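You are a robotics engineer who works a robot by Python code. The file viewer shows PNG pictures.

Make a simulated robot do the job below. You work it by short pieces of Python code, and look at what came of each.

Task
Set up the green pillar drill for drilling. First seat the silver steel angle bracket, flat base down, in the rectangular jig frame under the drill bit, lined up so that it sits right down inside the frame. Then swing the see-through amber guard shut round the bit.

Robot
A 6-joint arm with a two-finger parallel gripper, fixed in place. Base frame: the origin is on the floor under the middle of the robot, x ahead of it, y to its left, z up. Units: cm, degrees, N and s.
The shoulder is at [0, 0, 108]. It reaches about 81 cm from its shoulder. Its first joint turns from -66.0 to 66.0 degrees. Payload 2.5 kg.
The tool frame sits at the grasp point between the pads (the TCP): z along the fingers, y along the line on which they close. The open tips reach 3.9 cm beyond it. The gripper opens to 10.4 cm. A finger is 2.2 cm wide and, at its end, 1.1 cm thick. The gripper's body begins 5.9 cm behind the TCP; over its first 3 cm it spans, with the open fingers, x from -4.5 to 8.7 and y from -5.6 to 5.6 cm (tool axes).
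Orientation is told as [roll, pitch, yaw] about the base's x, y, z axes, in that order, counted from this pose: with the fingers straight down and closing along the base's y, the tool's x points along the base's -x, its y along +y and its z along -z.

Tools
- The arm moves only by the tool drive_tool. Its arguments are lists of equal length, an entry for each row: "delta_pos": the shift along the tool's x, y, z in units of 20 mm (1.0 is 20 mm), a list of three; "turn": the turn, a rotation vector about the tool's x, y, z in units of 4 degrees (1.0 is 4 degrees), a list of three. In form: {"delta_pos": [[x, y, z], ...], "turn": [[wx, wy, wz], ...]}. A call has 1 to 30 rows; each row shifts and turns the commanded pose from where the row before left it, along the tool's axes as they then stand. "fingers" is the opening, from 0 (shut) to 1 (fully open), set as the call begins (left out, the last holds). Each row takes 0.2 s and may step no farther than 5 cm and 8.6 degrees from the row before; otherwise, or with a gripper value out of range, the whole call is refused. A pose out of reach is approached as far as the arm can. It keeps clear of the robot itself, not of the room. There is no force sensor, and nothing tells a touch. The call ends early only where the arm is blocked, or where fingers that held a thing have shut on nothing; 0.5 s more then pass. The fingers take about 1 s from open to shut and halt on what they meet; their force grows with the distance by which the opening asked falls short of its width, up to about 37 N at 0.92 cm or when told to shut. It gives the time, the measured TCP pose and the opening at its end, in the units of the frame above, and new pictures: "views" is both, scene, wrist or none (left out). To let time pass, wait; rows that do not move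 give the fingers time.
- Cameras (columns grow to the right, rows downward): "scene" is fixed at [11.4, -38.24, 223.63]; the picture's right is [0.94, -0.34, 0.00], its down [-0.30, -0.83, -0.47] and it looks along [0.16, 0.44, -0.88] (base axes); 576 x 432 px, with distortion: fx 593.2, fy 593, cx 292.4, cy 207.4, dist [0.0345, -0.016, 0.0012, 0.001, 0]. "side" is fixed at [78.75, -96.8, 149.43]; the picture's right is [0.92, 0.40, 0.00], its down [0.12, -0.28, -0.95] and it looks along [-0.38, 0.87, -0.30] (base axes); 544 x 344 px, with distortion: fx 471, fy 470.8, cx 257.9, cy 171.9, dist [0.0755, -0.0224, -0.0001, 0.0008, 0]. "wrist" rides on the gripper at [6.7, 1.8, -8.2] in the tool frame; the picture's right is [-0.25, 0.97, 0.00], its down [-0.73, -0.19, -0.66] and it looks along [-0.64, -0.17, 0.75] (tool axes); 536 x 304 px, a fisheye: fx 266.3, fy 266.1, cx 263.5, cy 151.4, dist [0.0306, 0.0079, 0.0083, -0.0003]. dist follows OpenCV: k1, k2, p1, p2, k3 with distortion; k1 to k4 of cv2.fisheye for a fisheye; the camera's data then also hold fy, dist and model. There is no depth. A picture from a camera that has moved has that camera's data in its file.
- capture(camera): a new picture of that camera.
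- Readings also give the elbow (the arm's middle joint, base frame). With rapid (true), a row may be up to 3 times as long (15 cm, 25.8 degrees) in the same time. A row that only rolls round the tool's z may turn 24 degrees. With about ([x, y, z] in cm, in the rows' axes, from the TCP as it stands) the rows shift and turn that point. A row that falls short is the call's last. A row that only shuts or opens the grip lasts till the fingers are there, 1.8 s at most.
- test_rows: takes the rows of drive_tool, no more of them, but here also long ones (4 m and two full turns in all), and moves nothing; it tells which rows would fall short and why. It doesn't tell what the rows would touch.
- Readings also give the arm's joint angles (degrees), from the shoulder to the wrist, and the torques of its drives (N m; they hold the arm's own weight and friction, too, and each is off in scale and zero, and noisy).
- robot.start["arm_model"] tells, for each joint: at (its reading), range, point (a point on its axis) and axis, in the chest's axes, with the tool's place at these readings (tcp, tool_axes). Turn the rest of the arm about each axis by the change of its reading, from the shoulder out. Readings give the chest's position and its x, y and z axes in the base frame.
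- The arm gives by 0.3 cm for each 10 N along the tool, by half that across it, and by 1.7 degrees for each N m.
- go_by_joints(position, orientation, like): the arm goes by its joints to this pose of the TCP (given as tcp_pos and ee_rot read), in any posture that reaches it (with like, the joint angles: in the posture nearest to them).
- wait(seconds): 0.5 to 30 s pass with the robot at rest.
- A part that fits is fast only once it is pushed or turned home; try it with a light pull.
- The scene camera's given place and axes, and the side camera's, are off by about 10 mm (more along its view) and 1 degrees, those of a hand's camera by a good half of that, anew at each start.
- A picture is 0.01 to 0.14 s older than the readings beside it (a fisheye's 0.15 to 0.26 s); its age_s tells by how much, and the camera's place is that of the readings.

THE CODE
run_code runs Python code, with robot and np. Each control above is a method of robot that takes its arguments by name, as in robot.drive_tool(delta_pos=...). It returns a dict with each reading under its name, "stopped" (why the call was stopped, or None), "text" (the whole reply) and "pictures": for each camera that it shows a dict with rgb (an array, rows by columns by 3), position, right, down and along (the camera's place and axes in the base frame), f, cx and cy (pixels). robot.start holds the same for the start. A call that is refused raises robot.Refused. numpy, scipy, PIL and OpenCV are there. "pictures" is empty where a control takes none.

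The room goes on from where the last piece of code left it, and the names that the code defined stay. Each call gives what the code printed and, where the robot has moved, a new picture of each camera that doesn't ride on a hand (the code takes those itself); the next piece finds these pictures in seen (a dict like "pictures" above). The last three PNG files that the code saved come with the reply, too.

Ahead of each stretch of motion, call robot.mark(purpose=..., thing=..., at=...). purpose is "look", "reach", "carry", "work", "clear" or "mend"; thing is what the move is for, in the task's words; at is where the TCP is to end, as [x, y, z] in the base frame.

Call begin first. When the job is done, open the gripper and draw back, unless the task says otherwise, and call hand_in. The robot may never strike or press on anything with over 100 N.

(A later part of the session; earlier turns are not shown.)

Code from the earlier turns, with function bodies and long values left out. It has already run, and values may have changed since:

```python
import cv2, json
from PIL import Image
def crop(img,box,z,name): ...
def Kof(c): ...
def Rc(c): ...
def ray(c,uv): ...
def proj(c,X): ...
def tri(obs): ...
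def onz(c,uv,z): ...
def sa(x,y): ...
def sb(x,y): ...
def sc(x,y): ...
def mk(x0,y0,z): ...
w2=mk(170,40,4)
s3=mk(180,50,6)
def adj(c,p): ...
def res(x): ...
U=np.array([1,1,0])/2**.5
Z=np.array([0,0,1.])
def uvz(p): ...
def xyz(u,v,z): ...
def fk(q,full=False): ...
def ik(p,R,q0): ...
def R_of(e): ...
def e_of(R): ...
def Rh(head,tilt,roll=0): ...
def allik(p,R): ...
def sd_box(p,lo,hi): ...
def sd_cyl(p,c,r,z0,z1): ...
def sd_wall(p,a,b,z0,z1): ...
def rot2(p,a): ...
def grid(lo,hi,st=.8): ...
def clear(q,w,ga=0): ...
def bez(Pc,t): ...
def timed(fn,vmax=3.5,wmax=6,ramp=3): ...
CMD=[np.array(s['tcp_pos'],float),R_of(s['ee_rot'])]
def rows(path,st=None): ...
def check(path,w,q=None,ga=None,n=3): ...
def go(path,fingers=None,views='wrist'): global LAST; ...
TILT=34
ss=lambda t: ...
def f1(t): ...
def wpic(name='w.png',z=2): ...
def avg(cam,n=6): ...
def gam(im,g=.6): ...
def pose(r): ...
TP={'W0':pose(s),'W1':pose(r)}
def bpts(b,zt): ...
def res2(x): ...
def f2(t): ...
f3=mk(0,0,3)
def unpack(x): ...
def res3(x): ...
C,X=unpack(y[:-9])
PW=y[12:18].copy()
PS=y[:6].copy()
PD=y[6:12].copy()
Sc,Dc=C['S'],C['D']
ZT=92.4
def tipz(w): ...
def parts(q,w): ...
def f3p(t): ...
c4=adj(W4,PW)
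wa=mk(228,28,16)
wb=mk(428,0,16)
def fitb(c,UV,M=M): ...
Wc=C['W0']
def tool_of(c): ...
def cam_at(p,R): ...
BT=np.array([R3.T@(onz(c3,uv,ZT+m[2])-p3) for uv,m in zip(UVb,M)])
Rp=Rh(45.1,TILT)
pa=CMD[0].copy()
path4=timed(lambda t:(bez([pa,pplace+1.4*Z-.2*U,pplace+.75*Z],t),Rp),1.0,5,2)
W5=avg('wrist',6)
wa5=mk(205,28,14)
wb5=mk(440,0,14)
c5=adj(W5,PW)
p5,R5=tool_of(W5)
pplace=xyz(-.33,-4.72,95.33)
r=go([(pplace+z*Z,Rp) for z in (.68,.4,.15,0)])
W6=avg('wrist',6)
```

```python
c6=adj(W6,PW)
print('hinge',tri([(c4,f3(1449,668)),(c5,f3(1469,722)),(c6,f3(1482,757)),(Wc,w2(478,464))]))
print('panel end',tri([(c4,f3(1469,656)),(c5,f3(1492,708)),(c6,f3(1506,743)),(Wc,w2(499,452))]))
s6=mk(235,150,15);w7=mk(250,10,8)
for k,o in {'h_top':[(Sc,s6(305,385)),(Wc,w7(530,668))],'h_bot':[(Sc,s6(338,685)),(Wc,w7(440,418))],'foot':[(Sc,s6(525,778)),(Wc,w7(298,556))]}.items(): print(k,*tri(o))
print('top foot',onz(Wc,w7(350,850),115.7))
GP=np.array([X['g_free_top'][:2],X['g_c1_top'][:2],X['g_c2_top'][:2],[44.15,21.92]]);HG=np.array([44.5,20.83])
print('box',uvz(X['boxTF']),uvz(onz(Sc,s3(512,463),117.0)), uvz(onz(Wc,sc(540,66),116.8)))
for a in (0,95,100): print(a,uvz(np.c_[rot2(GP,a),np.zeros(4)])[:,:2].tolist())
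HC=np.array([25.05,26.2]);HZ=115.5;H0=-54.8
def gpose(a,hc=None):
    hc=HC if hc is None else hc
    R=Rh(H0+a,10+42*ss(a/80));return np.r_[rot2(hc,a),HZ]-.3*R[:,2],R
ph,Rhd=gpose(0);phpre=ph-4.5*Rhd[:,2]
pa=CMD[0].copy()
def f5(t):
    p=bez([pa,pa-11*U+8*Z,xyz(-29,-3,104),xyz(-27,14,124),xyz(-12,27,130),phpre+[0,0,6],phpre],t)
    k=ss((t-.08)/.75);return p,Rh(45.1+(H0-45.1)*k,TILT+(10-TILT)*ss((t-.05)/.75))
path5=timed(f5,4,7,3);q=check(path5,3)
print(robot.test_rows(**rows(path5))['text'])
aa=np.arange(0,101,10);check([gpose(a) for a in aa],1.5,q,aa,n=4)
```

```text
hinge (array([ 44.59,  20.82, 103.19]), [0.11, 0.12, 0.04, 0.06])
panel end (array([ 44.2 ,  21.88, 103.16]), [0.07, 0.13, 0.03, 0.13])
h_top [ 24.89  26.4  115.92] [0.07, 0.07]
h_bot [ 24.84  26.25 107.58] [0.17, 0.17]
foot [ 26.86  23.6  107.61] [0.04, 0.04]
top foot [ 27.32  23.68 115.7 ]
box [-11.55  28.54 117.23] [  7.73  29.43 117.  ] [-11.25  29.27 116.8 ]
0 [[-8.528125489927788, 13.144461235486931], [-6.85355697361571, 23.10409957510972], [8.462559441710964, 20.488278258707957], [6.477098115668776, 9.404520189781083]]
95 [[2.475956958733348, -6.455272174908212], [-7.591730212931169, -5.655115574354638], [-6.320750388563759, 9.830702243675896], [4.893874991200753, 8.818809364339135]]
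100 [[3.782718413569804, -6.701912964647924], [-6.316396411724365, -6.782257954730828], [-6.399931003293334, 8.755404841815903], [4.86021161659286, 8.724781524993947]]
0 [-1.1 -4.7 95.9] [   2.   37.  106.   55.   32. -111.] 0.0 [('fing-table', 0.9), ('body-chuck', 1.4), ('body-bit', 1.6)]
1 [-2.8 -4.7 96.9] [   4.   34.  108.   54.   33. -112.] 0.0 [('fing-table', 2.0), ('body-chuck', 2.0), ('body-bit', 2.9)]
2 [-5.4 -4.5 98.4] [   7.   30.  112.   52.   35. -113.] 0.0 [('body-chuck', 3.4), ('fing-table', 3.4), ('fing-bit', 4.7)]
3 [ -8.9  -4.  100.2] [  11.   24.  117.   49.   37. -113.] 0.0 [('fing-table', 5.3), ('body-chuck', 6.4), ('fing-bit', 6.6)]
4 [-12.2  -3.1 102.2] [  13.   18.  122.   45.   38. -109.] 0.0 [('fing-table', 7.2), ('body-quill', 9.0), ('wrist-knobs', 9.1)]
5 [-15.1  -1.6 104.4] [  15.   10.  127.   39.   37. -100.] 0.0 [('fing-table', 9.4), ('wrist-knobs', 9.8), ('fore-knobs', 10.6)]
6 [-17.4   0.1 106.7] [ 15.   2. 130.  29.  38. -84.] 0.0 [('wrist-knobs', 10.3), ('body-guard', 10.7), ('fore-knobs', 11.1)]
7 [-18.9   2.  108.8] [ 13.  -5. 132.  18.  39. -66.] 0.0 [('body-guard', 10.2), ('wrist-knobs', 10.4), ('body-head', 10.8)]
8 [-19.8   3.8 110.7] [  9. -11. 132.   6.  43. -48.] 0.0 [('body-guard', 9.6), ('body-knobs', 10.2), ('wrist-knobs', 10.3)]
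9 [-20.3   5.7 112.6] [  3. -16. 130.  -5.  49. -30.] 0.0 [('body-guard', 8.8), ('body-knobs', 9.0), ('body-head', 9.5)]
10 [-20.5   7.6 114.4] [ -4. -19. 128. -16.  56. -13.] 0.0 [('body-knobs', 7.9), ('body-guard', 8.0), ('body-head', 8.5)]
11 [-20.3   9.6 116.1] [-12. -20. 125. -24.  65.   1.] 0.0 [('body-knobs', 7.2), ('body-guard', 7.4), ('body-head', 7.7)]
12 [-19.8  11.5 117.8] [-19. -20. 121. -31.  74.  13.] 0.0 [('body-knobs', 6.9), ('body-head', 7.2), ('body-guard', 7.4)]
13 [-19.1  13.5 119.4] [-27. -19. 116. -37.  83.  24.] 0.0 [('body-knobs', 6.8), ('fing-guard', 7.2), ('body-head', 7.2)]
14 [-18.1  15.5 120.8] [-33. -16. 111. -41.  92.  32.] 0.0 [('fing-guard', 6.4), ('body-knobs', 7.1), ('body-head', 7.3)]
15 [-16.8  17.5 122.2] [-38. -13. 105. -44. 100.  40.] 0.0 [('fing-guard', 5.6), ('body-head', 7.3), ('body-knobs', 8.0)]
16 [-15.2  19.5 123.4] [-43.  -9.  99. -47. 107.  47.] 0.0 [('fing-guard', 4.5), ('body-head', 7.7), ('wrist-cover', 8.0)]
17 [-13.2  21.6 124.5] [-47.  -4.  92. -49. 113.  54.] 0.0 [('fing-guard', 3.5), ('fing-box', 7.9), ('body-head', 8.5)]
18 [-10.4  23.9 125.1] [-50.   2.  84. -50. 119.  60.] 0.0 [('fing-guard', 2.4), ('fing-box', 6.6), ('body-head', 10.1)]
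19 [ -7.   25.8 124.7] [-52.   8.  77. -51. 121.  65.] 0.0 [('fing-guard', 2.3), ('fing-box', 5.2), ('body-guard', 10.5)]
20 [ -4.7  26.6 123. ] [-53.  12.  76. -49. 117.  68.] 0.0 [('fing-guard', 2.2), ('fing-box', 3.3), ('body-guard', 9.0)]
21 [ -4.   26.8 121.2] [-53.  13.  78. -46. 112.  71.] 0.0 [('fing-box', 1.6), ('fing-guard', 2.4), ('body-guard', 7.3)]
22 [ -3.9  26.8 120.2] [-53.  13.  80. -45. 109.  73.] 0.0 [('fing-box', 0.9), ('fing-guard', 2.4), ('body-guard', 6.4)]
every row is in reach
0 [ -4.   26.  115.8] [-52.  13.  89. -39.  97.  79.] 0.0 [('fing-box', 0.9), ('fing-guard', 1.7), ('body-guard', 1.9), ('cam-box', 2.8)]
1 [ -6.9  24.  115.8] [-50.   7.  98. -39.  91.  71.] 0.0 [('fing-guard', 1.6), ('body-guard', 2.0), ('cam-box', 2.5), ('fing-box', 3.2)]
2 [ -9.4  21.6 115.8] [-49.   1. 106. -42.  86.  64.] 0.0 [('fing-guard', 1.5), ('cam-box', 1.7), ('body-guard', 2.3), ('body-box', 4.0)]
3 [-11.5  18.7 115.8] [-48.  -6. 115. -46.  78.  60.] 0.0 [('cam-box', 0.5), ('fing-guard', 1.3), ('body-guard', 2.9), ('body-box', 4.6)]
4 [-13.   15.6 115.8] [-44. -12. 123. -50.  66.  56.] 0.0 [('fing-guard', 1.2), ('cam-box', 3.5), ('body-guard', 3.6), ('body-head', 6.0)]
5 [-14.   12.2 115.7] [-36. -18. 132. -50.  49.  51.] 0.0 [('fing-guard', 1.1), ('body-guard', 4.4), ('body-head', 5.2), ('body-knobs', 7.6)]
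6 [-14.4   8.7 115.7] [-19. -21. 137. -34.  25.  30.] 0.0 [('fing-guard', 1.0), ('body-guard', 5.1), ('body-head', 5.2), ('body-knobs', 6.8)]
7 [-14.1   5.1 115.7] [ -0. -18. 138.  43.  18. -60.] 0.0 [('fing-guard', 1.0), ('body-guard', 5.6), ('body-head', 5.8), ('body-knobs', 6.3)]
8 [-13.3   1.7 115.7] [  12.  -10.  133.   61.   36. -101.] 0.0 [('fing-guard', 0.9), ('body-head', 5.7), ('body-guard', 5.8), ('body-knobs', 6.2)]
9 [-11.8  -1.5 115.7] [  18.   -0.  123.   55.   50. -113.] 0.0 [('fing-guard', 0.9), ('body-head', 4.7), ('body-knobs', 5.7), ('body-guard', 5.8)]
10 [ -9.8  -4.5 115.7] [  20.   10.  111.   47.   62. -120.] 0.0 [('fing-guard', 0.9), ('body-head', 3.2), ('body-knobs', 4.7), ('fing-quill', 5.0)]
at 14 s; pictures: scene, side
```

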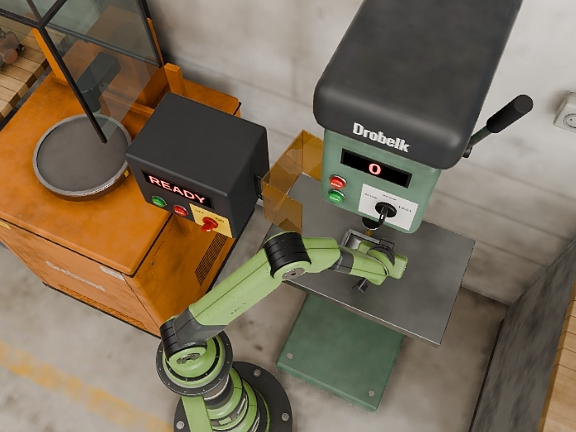

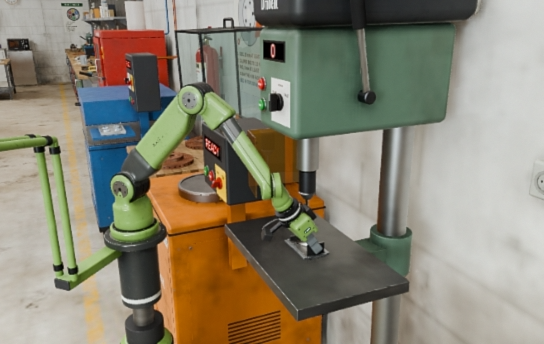

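```python
HG=np.array([44.57,20.82]);HC=np.array([25.1,26.15]);T0=8
def gpose(a,hc=None):
    hc=HC if hc is None else hc
    R=Rh(H0+a,T0+(55-T0)*ss((a-15)/85));return np.r_[rot2(hc,a),HZ]-.3*R[:,2],R
ph,Rhd=gpose(0);phpre=ph+4.8*Z
def f5(t):
    p=bez([pa,pa-6*U+7*Z,xyz(-29,-3,103),xyz(-25,14,124),xyz(-12,26,131),phpre+[0,0,6],phpre],t)
    k=ss((t-.1)/.75);return p,Rh(45.1+(H0-45.1)*k,TILT+(T0-TILT)*ss((t-.07)/.75))
path5=timed(f5,4,7,3);q=check(path5,1.7)
print(robot.test_rows(**rows([(pa,Rp)]+path5))['text'])
aa=np.arange(0,101,10);check([gpose(a) for a in aa],1.5,q,aa,n=4)
```

```text
0 [-1.  -4.7 96. ] [   2.   36.  106.   55.   32. -110.] 0.0 [('fing-table', 1.2), ('body-chuck', 1.3), ('body-bit', 1.5)]
1 [-2.6 -4.6 97.2] [   4.   34.  108.   53.   33. -111.] 0.0 [('body-chuck', 1.7), ('fing-table', 2.4), ('body-bit', 2.7)]
2 [-5.  -4.3 98.7] [   6.   30.  112.   52.   35. -112.] 0.0 [('body-chuck', 3.0), ('fing-table', 3.9), ('fing-bit', 4.4)]
3 [ -8.3  -3.6 100.6] [   9.   24.  117.   48.   37. -111.] 0.0 [('fing-table', 5.7), ('body-chuck', 5.8), ('fing-bit', 6.1)]
4 [-11.4  -2.5 102.6] [  12.   17.  122.   44.   37. -106.] 0.0 [('fing-table', 7.7), ('body-quill', 8.2), ('wrist-knobs', 8.2)]
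5 [-14.2  -0.9 104.8] [ 12.   9. 126.  37.  37. -95.] 0.0 [('wrist-knobs', 8.6), ('fore-knobs', 9.4), ('body-guard', 9.9)]
6 [-16.3   1.  107.1] [ 11.   1. 129.  27.  37. -78.] 0.0 [('wrist-knobs', 8.9), ('body-guard', 9.3), ('fore-knobs', 9.7)]
7 [-17.7   2.8 109.3] [  9.  -5. 130.  15.  40. -60.] 0.0 [('body-guard', 8.7), ('wrist-knobs', 8.9), ('body-head', 9.4)]
8 [-18.5   4.7 111.3] [  4. -11. 130.   2.  44. -41.] 0.0 [('body-guard', 8.0), ('wrist-knobs', 8.8), ('body-knobs', 8.8)]
9 [-19.    6.6 113.2] [ -1. -15. 128.  -9.  51. -24.] 0.0 [('body-guard', 7.2), ('body-knobs', 7.5), ('body-head', 8.1)]
10 [-19.1   8.4 115. ] [ -8. -17. 126. -18.  59. -10.] 0.0 [('body-knobs', 6.5), ('body-guard', 6.6), ('body-head', 7.2)]
11 [-18.9  10.3 116.8] [-15. -18. 122. -26.  68.   3.] 0.0 [('body-knobs', 6.0), ('body-guard', 6.4), ('body-head', 6.6)]
12 [-18.4  12.1 118.5] [-22. -18. 118. -32.  77.  14.] 0.0 [('body-knobs', 5.9), ('body-head', 6.5), ('body-guard', 6.7)]
13 [-17.8  14.  120. ] [-28. -16. 113. -37.  85.  23.] 0.0 [('body-knobs', 6.1), ('body-head', 6.3), ('fing-guard', 6.4)]
14 [-16.8  15.8 121.5] [-33. -14. 108. -41.  94.  30.] 0.0 [('fing-guard', 5.8), ('body-head', 6.2), ('body-knobs', 6.7)]
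15 [-15.7  17.6 122.8] [-38. -11. 102. -44. 101.  37.] 0.0 [('fing-guard', 5.1), ('body-head', 6.4), ('wrist-cover', 6.9)]
16 [-14.2  19.4 124. ] [-42.  -7.  96. -46. 108.  43.] 0.0 [('fing-guard', 4.4), ('body-head', 7.0), ('wrist-cover', 7.0)]
17 [-12.5  21.3 125. ] [-45.  -3.  90. -48. 114.  49.] 0.0 [('fing-guard', 3.8), ('wrist-cover', 7.6), ('body-head', 7.9)]
18 [-10.1  23.2 125.6] [-47.   2.  83. -49. 119.  56.] 0.0 [('fing-guard', 3.1), ('fing-box', 7.6), ('wrist-cover', 8.8)]
19 [ -6.9  25.  125.1] [-50.   8.  76. -49. 121.  62.] 0.0 [('fing-guard', 2.7), ('fing-box', 6.1), ('wrist-cover', 10.4)]
20 [ -4.8  25.8 123.3] [-51.  12.  75. -47. 117.  66.] 0.0 [('fing-guard', 1.7), ('fing-box', 4.2), ('body-guard', 9.1)]
21 [ -4.1  25.9 121.6] [-51.  12.  78. -44. 112.  69.] 0.0 [('fing-guard', 1.6), ('fing-box', 2.6), ('body-guard', 7.4)]
22 [ -4.   25.9 120.6] [-51.  12.  80. -43. 109.  71.] 0.0 [('fing-guard', 1.7), ('fing-box', 1.9), ('body-guard', 6.5)]
every row is in reach
0 [ -4.   25.9 115.8] [-51.  13.  90. -37.  96.  78.] 0.0 [('fing-box', 1.1), ('fing-guard', 1.7), ('body-guard', 1.7), ('cam-box', 3.1)]
1 [ -6.9  23.9 115.8] [-48.   7.  98. -35.  91.  68.] 0.0 [('fing-guard', 1.7), ('body-guard', 1.7), ('cam-box', 3.1), ('fing-box', 3.4)]
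2 [ -9.4  21.4 115.8] [-44.   1. 104. -34.  87.  56.] 0.0 [('fing-guard', 1.6), ('body-guard', 1.7), ('cam-box', 3.1), ('body-box', 4.9)]
3 [-11.5  18.6 115.8] [-40.  -4. 110. -35.  82.  45.] 0.0 [('fing-guard', 1.5), ('body-guard', 2.0), ('cam-box', 2.5), ('body-head', 5.8)]
4 [-13.   15.4 115.8] [-35.  -9. 116. -36.  73.  36.] 0.0 [('fing-guard', 1.4), ('body-guard', 2.4), ('cam-box', 3.9), ('body-head', 4.4)]
5 [-13.9  12.  115.8] [-28. -13. 122. -33.  59.  26.] 0.0 [('fing-guard', 1.2), ('body-guard', 3.1), ('body-head', 3.4), ('body-knobs', 5.4)]
6 [-14.3   8.5 115.7] [-17. -17. 128. -22.  42.   7.] 0.0 [('fing-guard', 1.1), ('body-guard', 3.9), ('body-head', 3.9), ('body-knobs', 4.9)]
7 [-14.1   5.  115.7] [ -2. -16. 131.  14.  29. -37.] 0.0 [('fing-guard', 1.0), ('body-guard', 4.7), ('body-head', 4.8), ('body-knobs', 4.9)]
8 [-13.2   1.6 115.7] [ 11.  -9. 130.  50.  36. -90.] 0.0 [('fing-guard', 0.9), ('body-head', 5.2), ('body-guard', 5.3), ('body-knobs', 5.7)]
9 [-11.8  -1.6 115.7] [  18.    0.  124.   57.   50. -116.] 0.0 [('fing-guard', 0.9), ('body-head', 4.8), ('body-knobs', 5.8), ('body-guard', 5.8)]
10 [ -9.8  -4.6 115.7] [  21.   10.  113.   51.   63. -125.] 0.0 [('fing-guard', 0.9), ('body-head', 3.5), ('fing-quill', 5.0), ('body-knobs', 5.2)]
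at 14 s; pictures: scene, side
```

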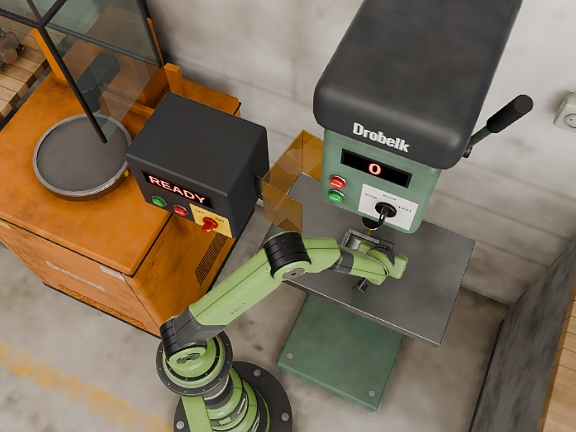

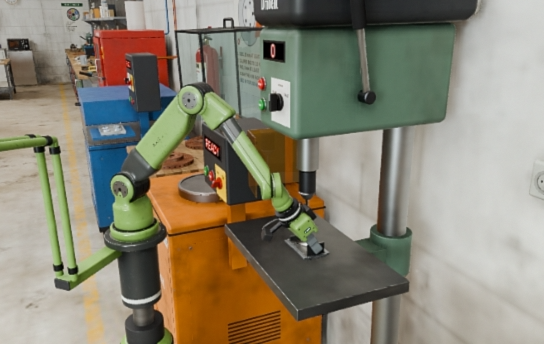

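```python
robot.mark(purpose='clear',thing='silver steel angle bracket',at=pa.round(1).tolist())
r=go([(pa,Rp)],fingers=1.8/10.4)
W7=avg('wrist',3);crop(gam(W7['rgb'],.8),(0,0,536,304),3,'a.png')
assert r['width']>1.5
robot.mark(purpose='reach',thing='see-through amber guard',at=ph.round(1).tolist())
r=go(path5)
W8=avg('wrist',4);crop(gam(W8['rgb'],.8),(0,0,536,304),3,'w.png')
S8=avg('scene',4);D8=avg('side',4)
a=cv2.resize(S8['rgb'][215:285,325:405],None,fx=9,fy=9,interpolation=cv2.INTER_CUBIC);b=cv2.resize(D8['rgb'][205:275,265:345],None,fx=9,fy=9,interpolation=cv2.INTER_CUBIC)
Image.fromarray(np.hstack([a,b])).save('b.png')
```

```text
clock: 14.6
tcp_pos: [49.3, 7.13, 95.24]
ee_rot: [-0.1, -33.9, 44.9]
width: 1.81
joint angles: [1.5, 38.0, 0.0, 104.4, 55.3, 31.3, -109.7]
joint torques: [0.18, -12.19, 0.42, -3.57, 0.23, 0.12, -0.03]
elbow: [22.68, -0.52, 132.22]
joints allow a turn about the tool's z of: [280.0, -60.0]
chest position: [0.05, 0.01, 107.99]
chest axes: [[1.0, 0.0, 0.0], [0.0, 1.0, 0.0], [0.0, 0.0, 1.0]]
stopped None err [-0.02  0.01 -0.09] [-0.13  0.01 -0.26]
clock: 19.7
tcp_pos: [24.98, 25.9, 120.7]
ee_rot: [0.2, -8.0, -54.9]
width: 1.81
joint angles: [-50.7, 11.9, 0.0, 80.5, -42.8, 108.9, 70.7]
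joint torques: [0.52, -8.9, 0.45, -4.29, -0.28, -0.03, -0.06]
elbow: [5.86, 7.31, 139.94]
joints allow a turn about the tool's z of: [100.0, -240.0]
chest position: [0.05, 0.01, 107.99]
chest axes: [[1.0, 0.0, 0.0], [0.0, 1.0, 0.0], [0.0, 0.0, 1.0]]
stopped None err [-0.1  -0.28  0.1 ] [ 0.11 -0.16 -0.07]
at 20 s; pictures: scene, side, a.png, w.png, b.png
```

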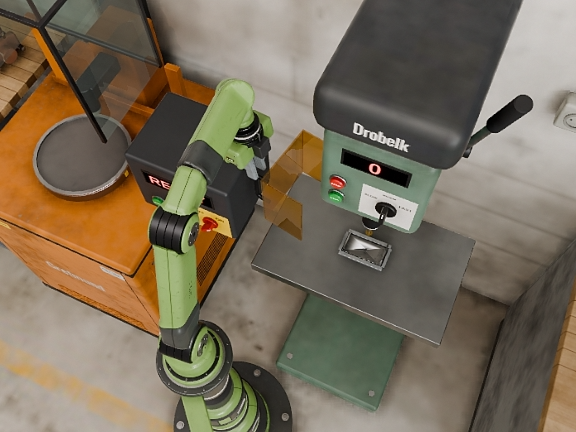

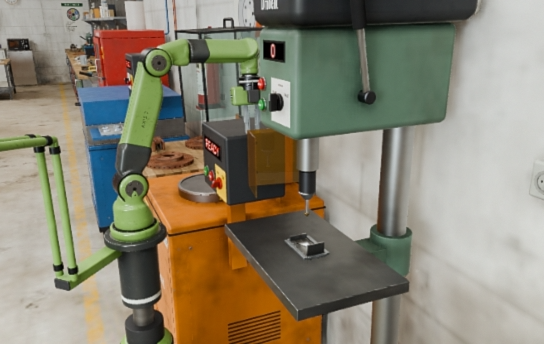

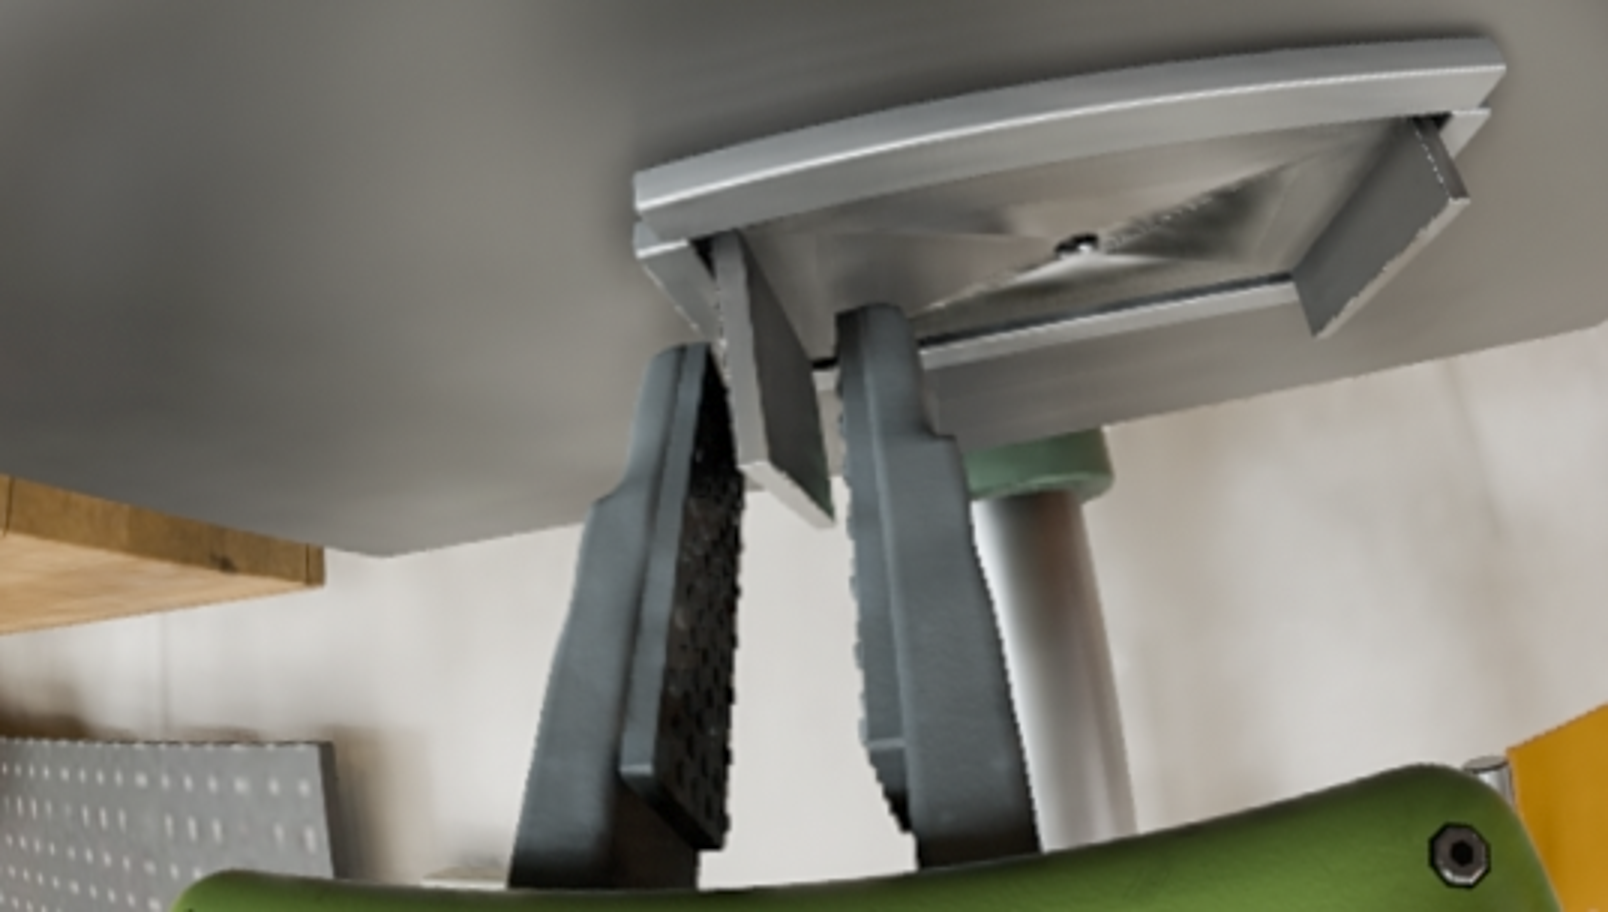

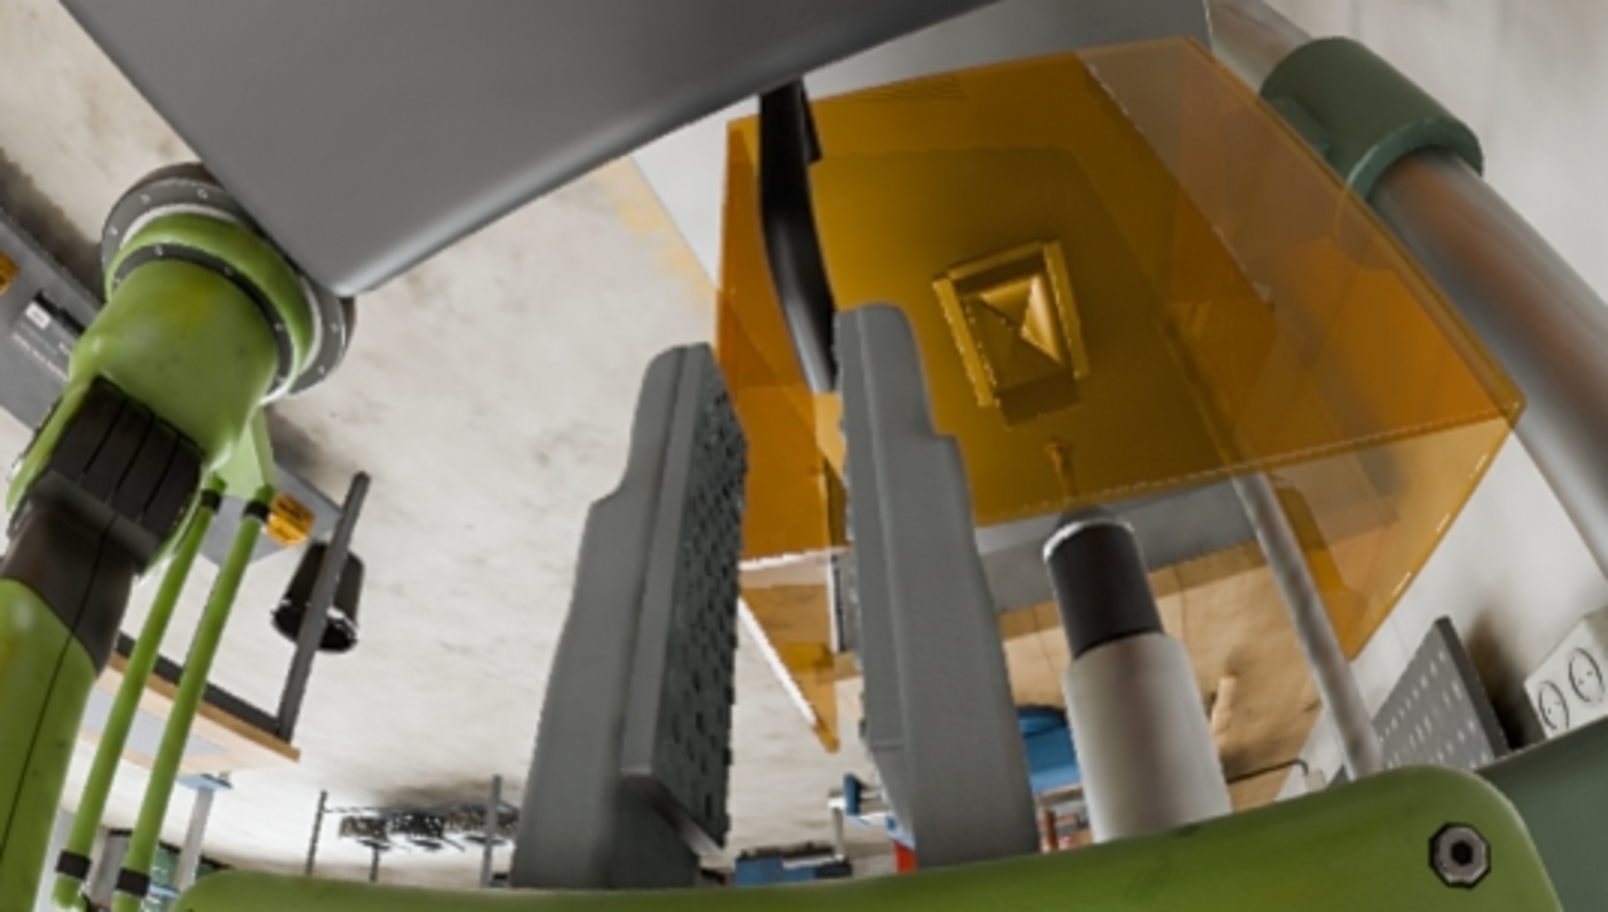

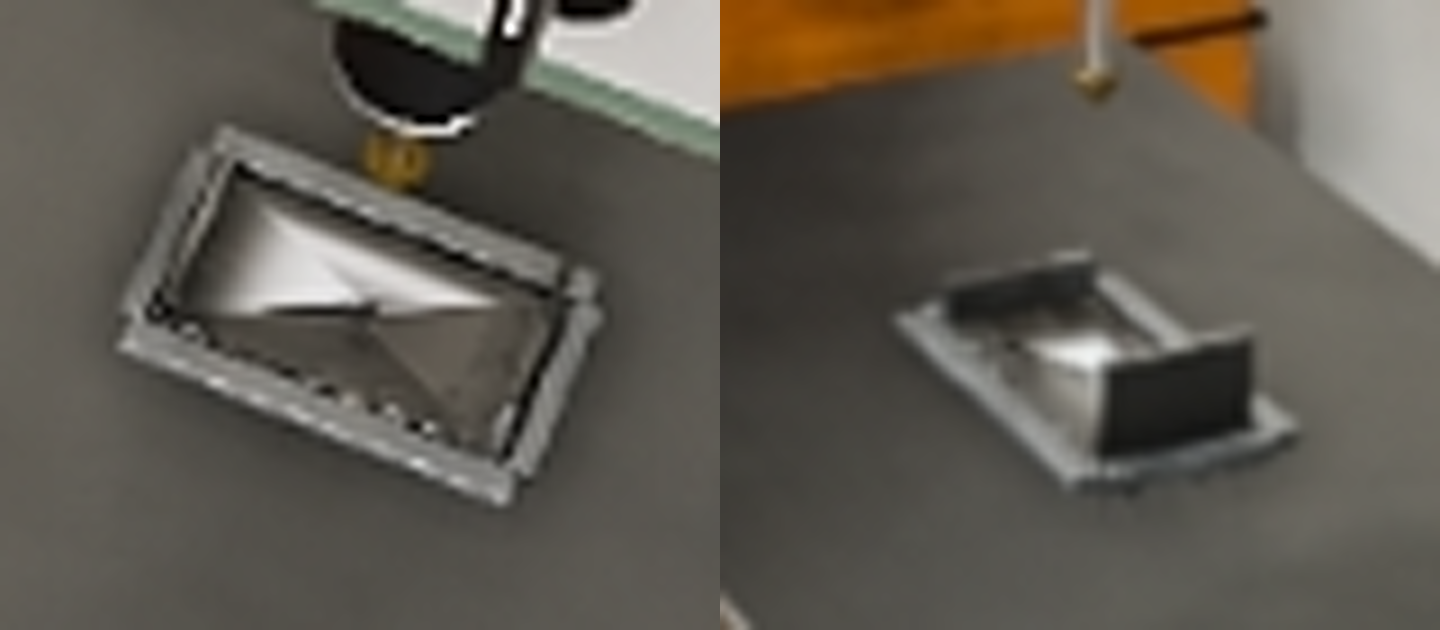

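```python
c8=adj(W8,PW);p8,R8=tool_of(W8);print(p8,CMD[0])
crop(gam(W8['rgb'],.55),(225,15,305,145),8,'a.png')
for k,o in {'c1b':[(c8,f3(727,121)),(Wc,w2(411,68)),(Sc,sa(100,434))],'c2t':[(c8,f3(1526,405)),(Wc,w2(806,624)),(Sc,sa(252,79))],'free_t':[(c8,f3(833,752)),(Wc,w2(182,576)),(Sc,sa(247,374)),(Dc,sb(226,137))],
 'end_t':[(c8,f3(1352,661)),(Wc,w2(539,781))],'h_top':[(c8,f3(792,250)),(Sc,s6(305,385)),(Wc,w7(530,668))]}.items(): print(k,*tri(o))
print('c2b',onz(c8,f3(1194,36),103.25),'c1b',onz(c8,f3(727,121),103.25),'c2t',onz(c8,f3(1526,405),120.25),onz(c8,f3(1352,661),120.25),onz(c8,f3(790,558),120.25))
hh=np.array([np.cos(np.radians(H0)),np.sin(np.radians(H0)),0]);hl=np.cross(Z,hh)
for uv in ((765,250),(820,240),(785,325),(835,315),(812,392)):
    x=onz(c8,f3(*uv),115.8)-p8;print(uv,round(x@hh,2),round(x@hl,2))
print('box edge',uvz(onz(c8,f3(760,95),116.9)),uvz(onz(c8,f3(500,222),116.9)))
print('panel dist',(onz(c8,f3(790,558),120.25)-p8)@hh, (np.r_[HC,0]-p8)@hh,(np.r_[HC,0]-p8)@hl)
```

```text
[ 24.89  25.96 120.81] [ 25.08  26.18 120.6 ]
c1b [ 24.89  22.21 103.25] [0.17, 0.16, 0.06]
c2t [ 37.75  31.2  120.2 ] [0.08, 0.04, 0.09]
free_t [ 30.83  14.03 120.31] [0.12, 0.03, 0.12, 0.04]
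end_t [ 44.25  21.98 120.23] [0.03, 0.03]
h_top [ 24.89  26.31 116.11] [0.13, 0.1, 0.12]
c2b [ 37.81  31.33 103.25] c1b [ 24.73  22.25 103.25] c2t [ 37.72  31.28 120.25] [ 44.11  22.03 120.25] [ 26.04  22.99 120.25]
(765, 250) -0.08 -0.26
(820, 240) -0.02 0.74
(785, 325) 1.74 -0.37
(835, 315) 1.76 0.63
(812, 392) 3.69 -0.29
box edge [ -3.09  29.21 116.9 ] [ -7.77  29.2  116.9 ]
panel dist 3.0867108737399875 -0.03734478246674463 0.2778024618604004
at 20 s; pictures: a.png
```

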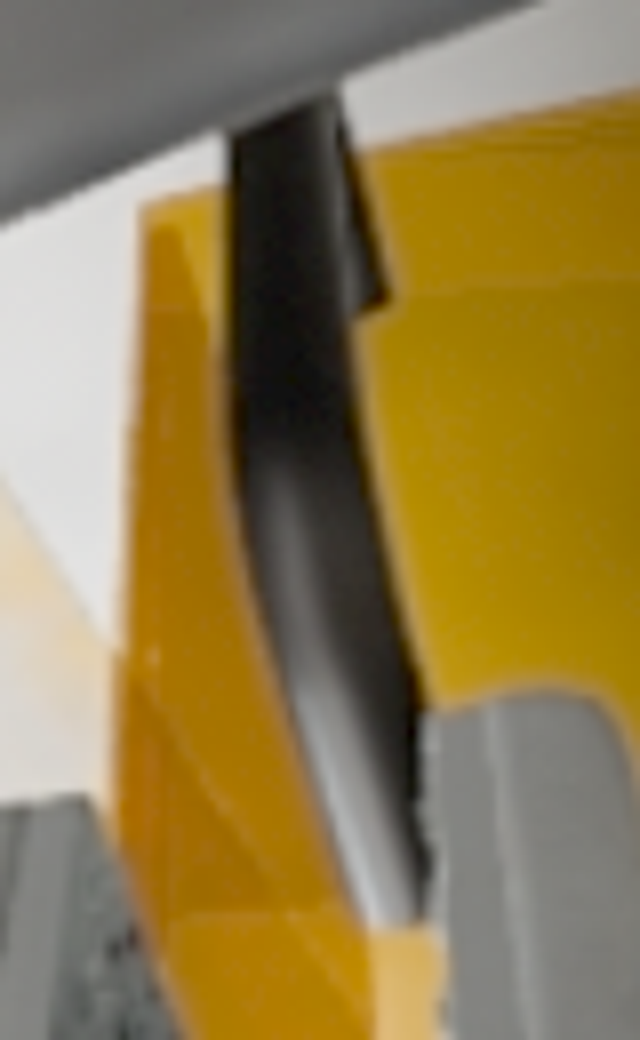

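```python
HC=np.array([25.05,26.13]);HZ=115.55
ph,Rhd=gpose(0);pa=CMD[0].copy()
path6=timed(lambda t:(pa+(ph-pa)*t,Rhd),1.8,5,2);check(path6,2.5)
robot.mark(purpose='reach',thing='see-through amber guard',at=ph.round(1).tolist())
r=go(path6,fingers=2.5/10.4)
W9=avg('wrist',2);crop(gam(W9['rgb'],.8),(0,0,536,304),2,'a.png')
assert r['stopped'] is None and np.abs(np.array(r['tcp_pos'])-ph).max()<.4
r=go([(ph,Rhd)],fingers=.78/10.4)
W10=avg('wrist',3);crop(gam(W10['rgb'],.8),(0,0,536,304),3,'w.png');print(tool_of(W10)[0],ph)
```

```text
0 [ -4.   25.9 120.1] [-51.  12.  81. -42. 108.  71.] 0.0 [('fing-guard', 1.6), ('fing-box', 1.7), ('body-guard', 5.9)]
1 [ -4.   25.9 119. ] [-51.  12.  83. -41. 105.  73.] 0.0 [('fing-box', 1.5), ('fing-guard', 1.6), ('body-guard', 4.9)]
2 [ -4.   25.9 117.4] [-51.  12.  87. -39. 100.  76.] 0.0 [('fing-box', 1.2), ('fing-guard', 1.6), ('body-guard', 3.3)]
3 [ -4.   25.9 116.4] [-51.  13.  89. -37.  97.  77.] 0.0 [('fing-box', 1.1), ('fing-guard', 1.6), ('body-guard', 2.3)]
4 [ -4.   25.9 115.8] [-51.  13.  90. -37.  96.  78.] 0.0 [('fing-box', 1.0), ('fing-guard', 1.6), ('body-guard', 1.8)]
clock: 20.9
tcp_pos: [25.12, 26.05, 115.75]
ee_rot: [0.1, -8.0, -54.9]
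width: 2.46
joint angles: [-50.7, 12.6, 0.0, 89.8, -36.7, 95.5, 78.3]
joint torques: [0.64, -8.95, 0.41, -4.56, -0.19, -0.11, -0.02]
elbow: [6.5, 7.67, 139.81]
joints allow a turn about the tool's z of: [90.0, -250.0]
chest position: [0.05, 0.01, 107.99]
chest axes: [[1.0, 0.0, 0.0], [0.0, 1.0, 0.0], [0.0, 0.0, 1.0]]
stopped None err [ 0.09 -0.11 -0.1 ] [ 0.06 -0.08 -0.09]
clock: 21.7
tcp_pos: [25.08, 26.14, 115.8]
ee_rot: [0.1, -8.2, -54.8]
width: 0.99
joint angles: [-50.6, 12.7, 0.0, 89.7, -36.8, 95.5, 78.1]
joint torques: [-0.43, -8.7, 0.4, -4.36, 0.23, 0.35, -0.01]
elbow: [6.5, 7.67, 139.81]
joints allow a turn about the tool's z of: [90.0, -250.0]
chest position: [0.06, 0.01, 107.99]
chest axes: [[1.0, 0.0, -0.0001], [0.0, 1.0, 0.0], [0.0001, 0.0, 1.0]]
stopped None err [ 0.05 -0.02 -0.05] [-0.11 -0.2   0.01]
[ 25.13  26.19 115.84] [ 25.03  26.16 115.85]
at 22 s; pictures: scene, side, a.png, w.png
```

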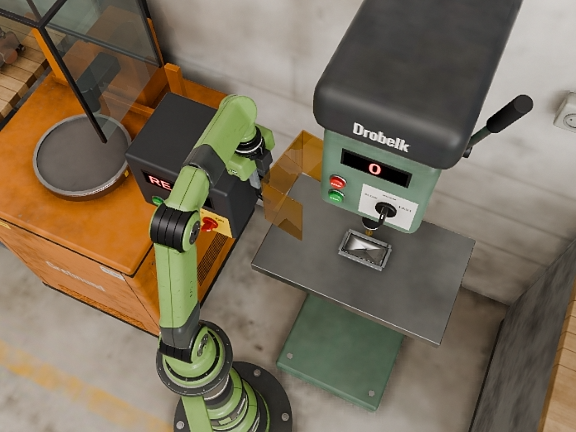

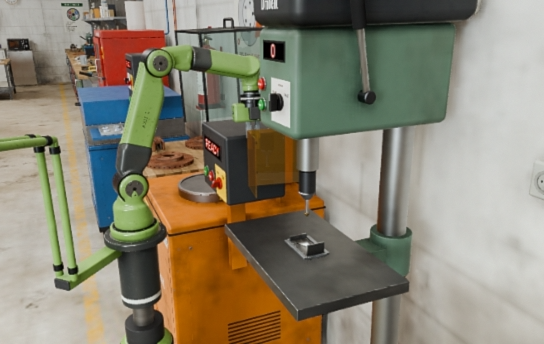

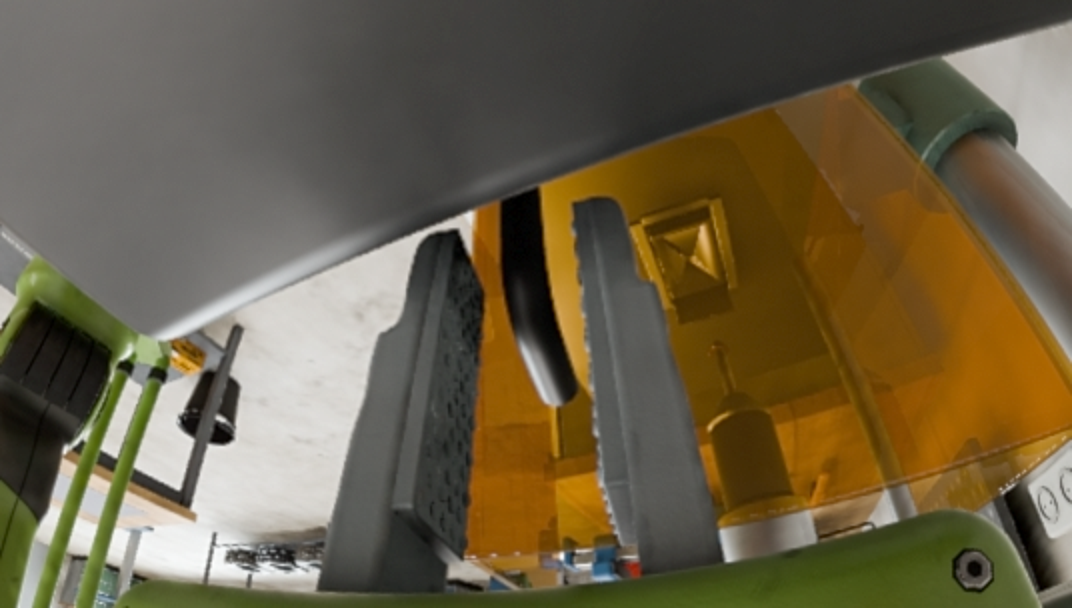

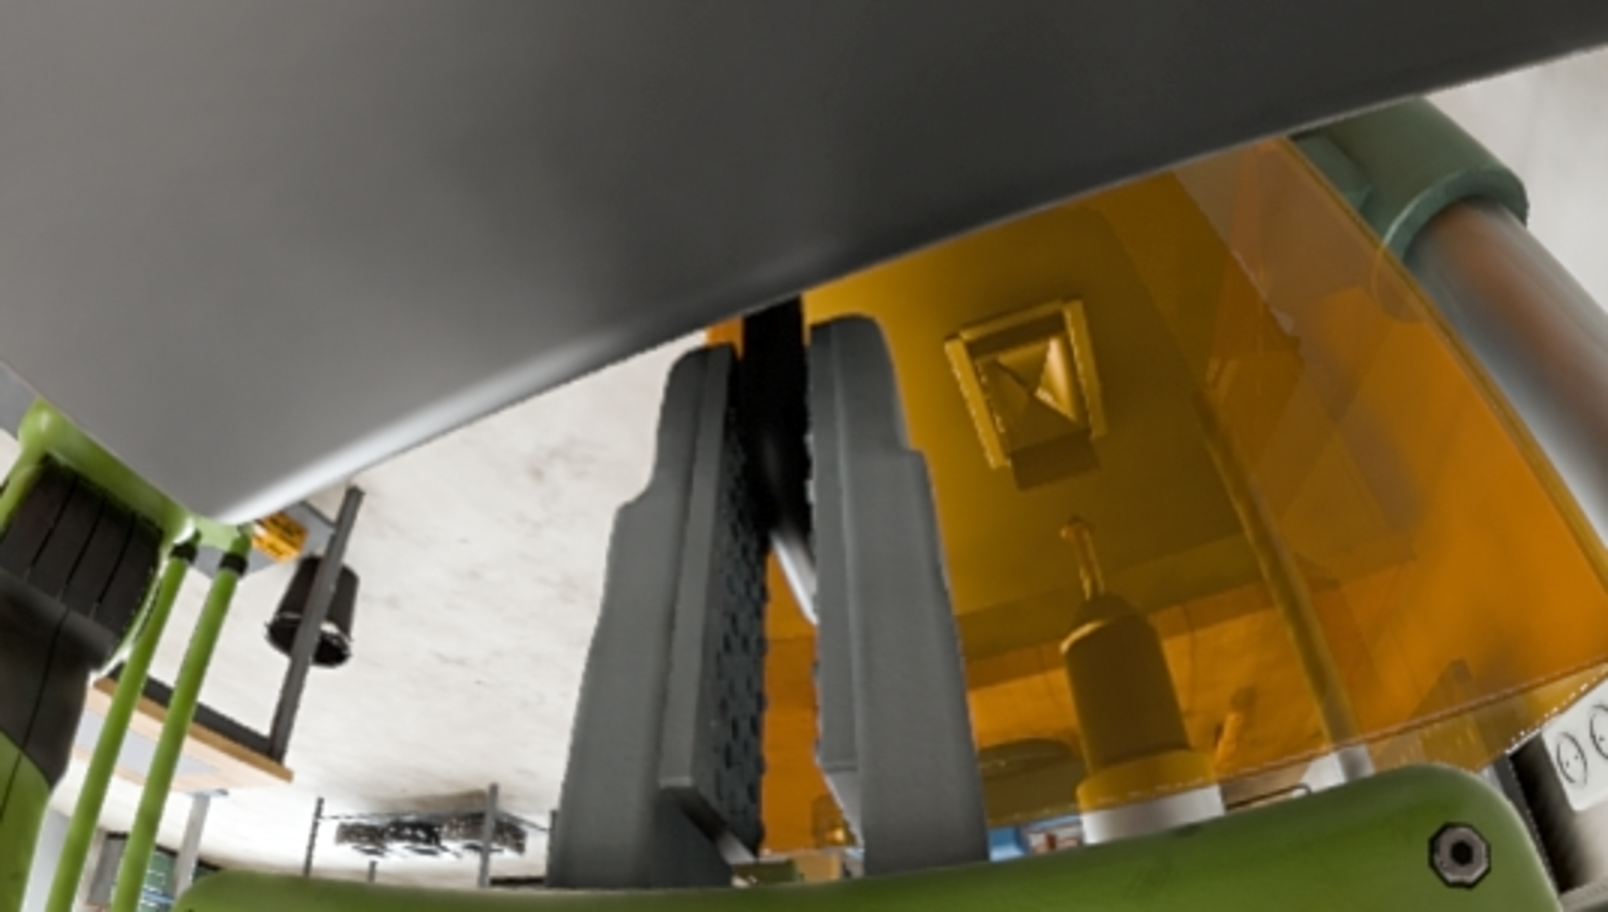

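```python
def arc(a0,a1,v=2.0,w=5.5,ramp=2):
    pth=timed(lambda t:gpose(a0+(a1-a0)*t),v,w,ramp);return pth,a0+(a1-a0)*timed.t
path7,aa=arc(0,55);check(path7,1.0,None,aa)
print(robot.test_rows(**rows(path7))['text'])
robot.mark(purpose='work',thing='see-through amber guard',at=gpose(100)[0].round(1).tolist())
r=go(path7)
W11=avg('wrist',4);crop(gam(W11['rgb'],.8),(0,0,536,304),3,'w.png');print(tool_of(W11)[0],CMD[0])
S11=avg('scene',4);D11=avg('side',4)
def overlay(c,a,box,z,name):
    im=np.array(Image.fromarray(c['rgb']).crop(box).resize(((box[2]-box[0])*z,(box[3]-box[1])*z),Image.BICUBIC))
    G=rot2(GP,a)
    for zz in (103.25,120.25):
        for x in proj(c,np.c_[G,np.full(4,zz)]): cv2.circle(im,(int((x[0]-box[0]+.5)*z),int((x[1]-box[1]+.5)*z)),4,(0,255,255),1)
    Image.fromarray(im).save(name)
GP=np.array([[30.85,13.98],[24.95,22.2],[37.75,31.2],[44.22,21.94]])
overlay(adj(W11,PW),55,(0,0,536,304),3,'w.png');overlay(adj(S11,PS),55,(240,130,430,300),5,'a.png');overlay(adj(D11,PD),55,(220,100,360,230),7,'b.png')
```

```text
0 [ -4.6  25.6 115.8] [-50.  12.  91. -36.  95.  77.] 0.0 [('fing-box', 1.5), ('fing-guard', 1.7), ('body-guard', 1.8)]
1 [ -5.6  25.  115.8] [-50.   9.  94. -36.  93.  73.] 0.0 [('fing-guard', 1.7), ('body-guard', 1.8), ('fing-box', 2.2)]
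2 [ -7.   23.9 115.8] [-48.   6.  98. -35.  91.  67.] 0.0 [('fing-guard', 1.7), ('body-guard', 1.8), ('cam-box', 3.2)]
3 [ -8.3  22.7 115.8] [-46.   4. 101. -34.  89.  61.] 0.0 [('fing-guard', 1.7), ('body-guard', 1.8), ('cam-box', 3.2)]
4 [ -9.5  21.3 115.8] [-44.   1. 104. -34.  87.  55.] 0.0 [('fing-guard', 1.7), ('body-guard', 1.8), ('cam-box', 3.1)]
5 [-10.6  20.  115.8] [-42.  -1. 107. -34.  85.  50.] 0.0 [('fing-guard', 1.6), ('body-guard', 1.9), ('cam-box', 2.9)]
6 [-11.5  18.6 115.8] [-40.  -4. 110. -35.  82.  45.] 0.0 [('fing-guard', 1.6), ('body-guard', 2.0), ('cam-box', 2.5)]
7 [-12.3  17.2 115.8] [-38.  -6. 112. -35.  78.  40.] 0.0 [('fing-guard', 1.5), ('body-guard', 2.2), ('cam-box', 2.4)]
8 [-12.9  15.8 115.8] [-36.  -8. 115. -36.  74.  37.] 0.0 [('fing-guard', 1.4), ('body-guard', 2.4), ('cam-box', 3.5)]
9 [-13.4  14.4 115.8] [-33. -10. 118. -35.  70.  33.] 0.0 [('fing-guard', 1.4), ('body-guard', 2.6), ('body-head', 4.0)]
10 [-13.8  13.  115.8] [-30. -12. 120. -35.  64.  29.] 0.0 [('fing-guard', 1.3), ('body-guard', 2.9), ('body-head', 3.6)]
11 [-14.1  11.7 115.8] [-27. -14. 123. -33.  58.  24.] 0.0 [('fing-guard', 1.3), ('body-guard', 3.2), ('body-head', 3.4)]
12 [-14.2  10.7 115.8] [-24. -15. 124. -31.  53.  20.] 0.0 [('fing-guard', 1.2), ('body-guard', 3.4), ('body-head', 3.4)]
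13 [-14.3  10.3 115.8] [-23. -15. 125. -29.  51.  18.] 0.0 [('fing-guard', 1.2), ('body-guard', 3.5), ('body-head', 3.5)]
every row is in reach
clock: 24.8
tcp_pos: [28.81, 8.0, 115.66]
ee_rot: [-0.2, -29.4, 0.2]
width: 0.99
joint angles: [-23.3, -15.3, 0.0, 125.2, -29.8, 51.3, 18.8]
joint torques: [0.69, -4.71, 0.39, -4.5, -0.64, -0.13, 0.09]
elbow: [-5.46, -2.24, 140.27]
joints allow a turn about the tool's z of: [150.0, -190.0]
chest position: [0.06, 0.02, 107.99]
chest axes: [[1.0, 0.0, -0.0001], [0.0, 1.0, -0.0001], [0.0001, 0.0001, 1.0]]
stopped None err [-0.07  0.12 -0.15] [-0.17  0.03 -0.1 ]
[ 28.74   7.98 115.86] [ 28.88   7.88 115.81]
at 25 s; pictures: scene, side, w.png, a.png, b.png
```

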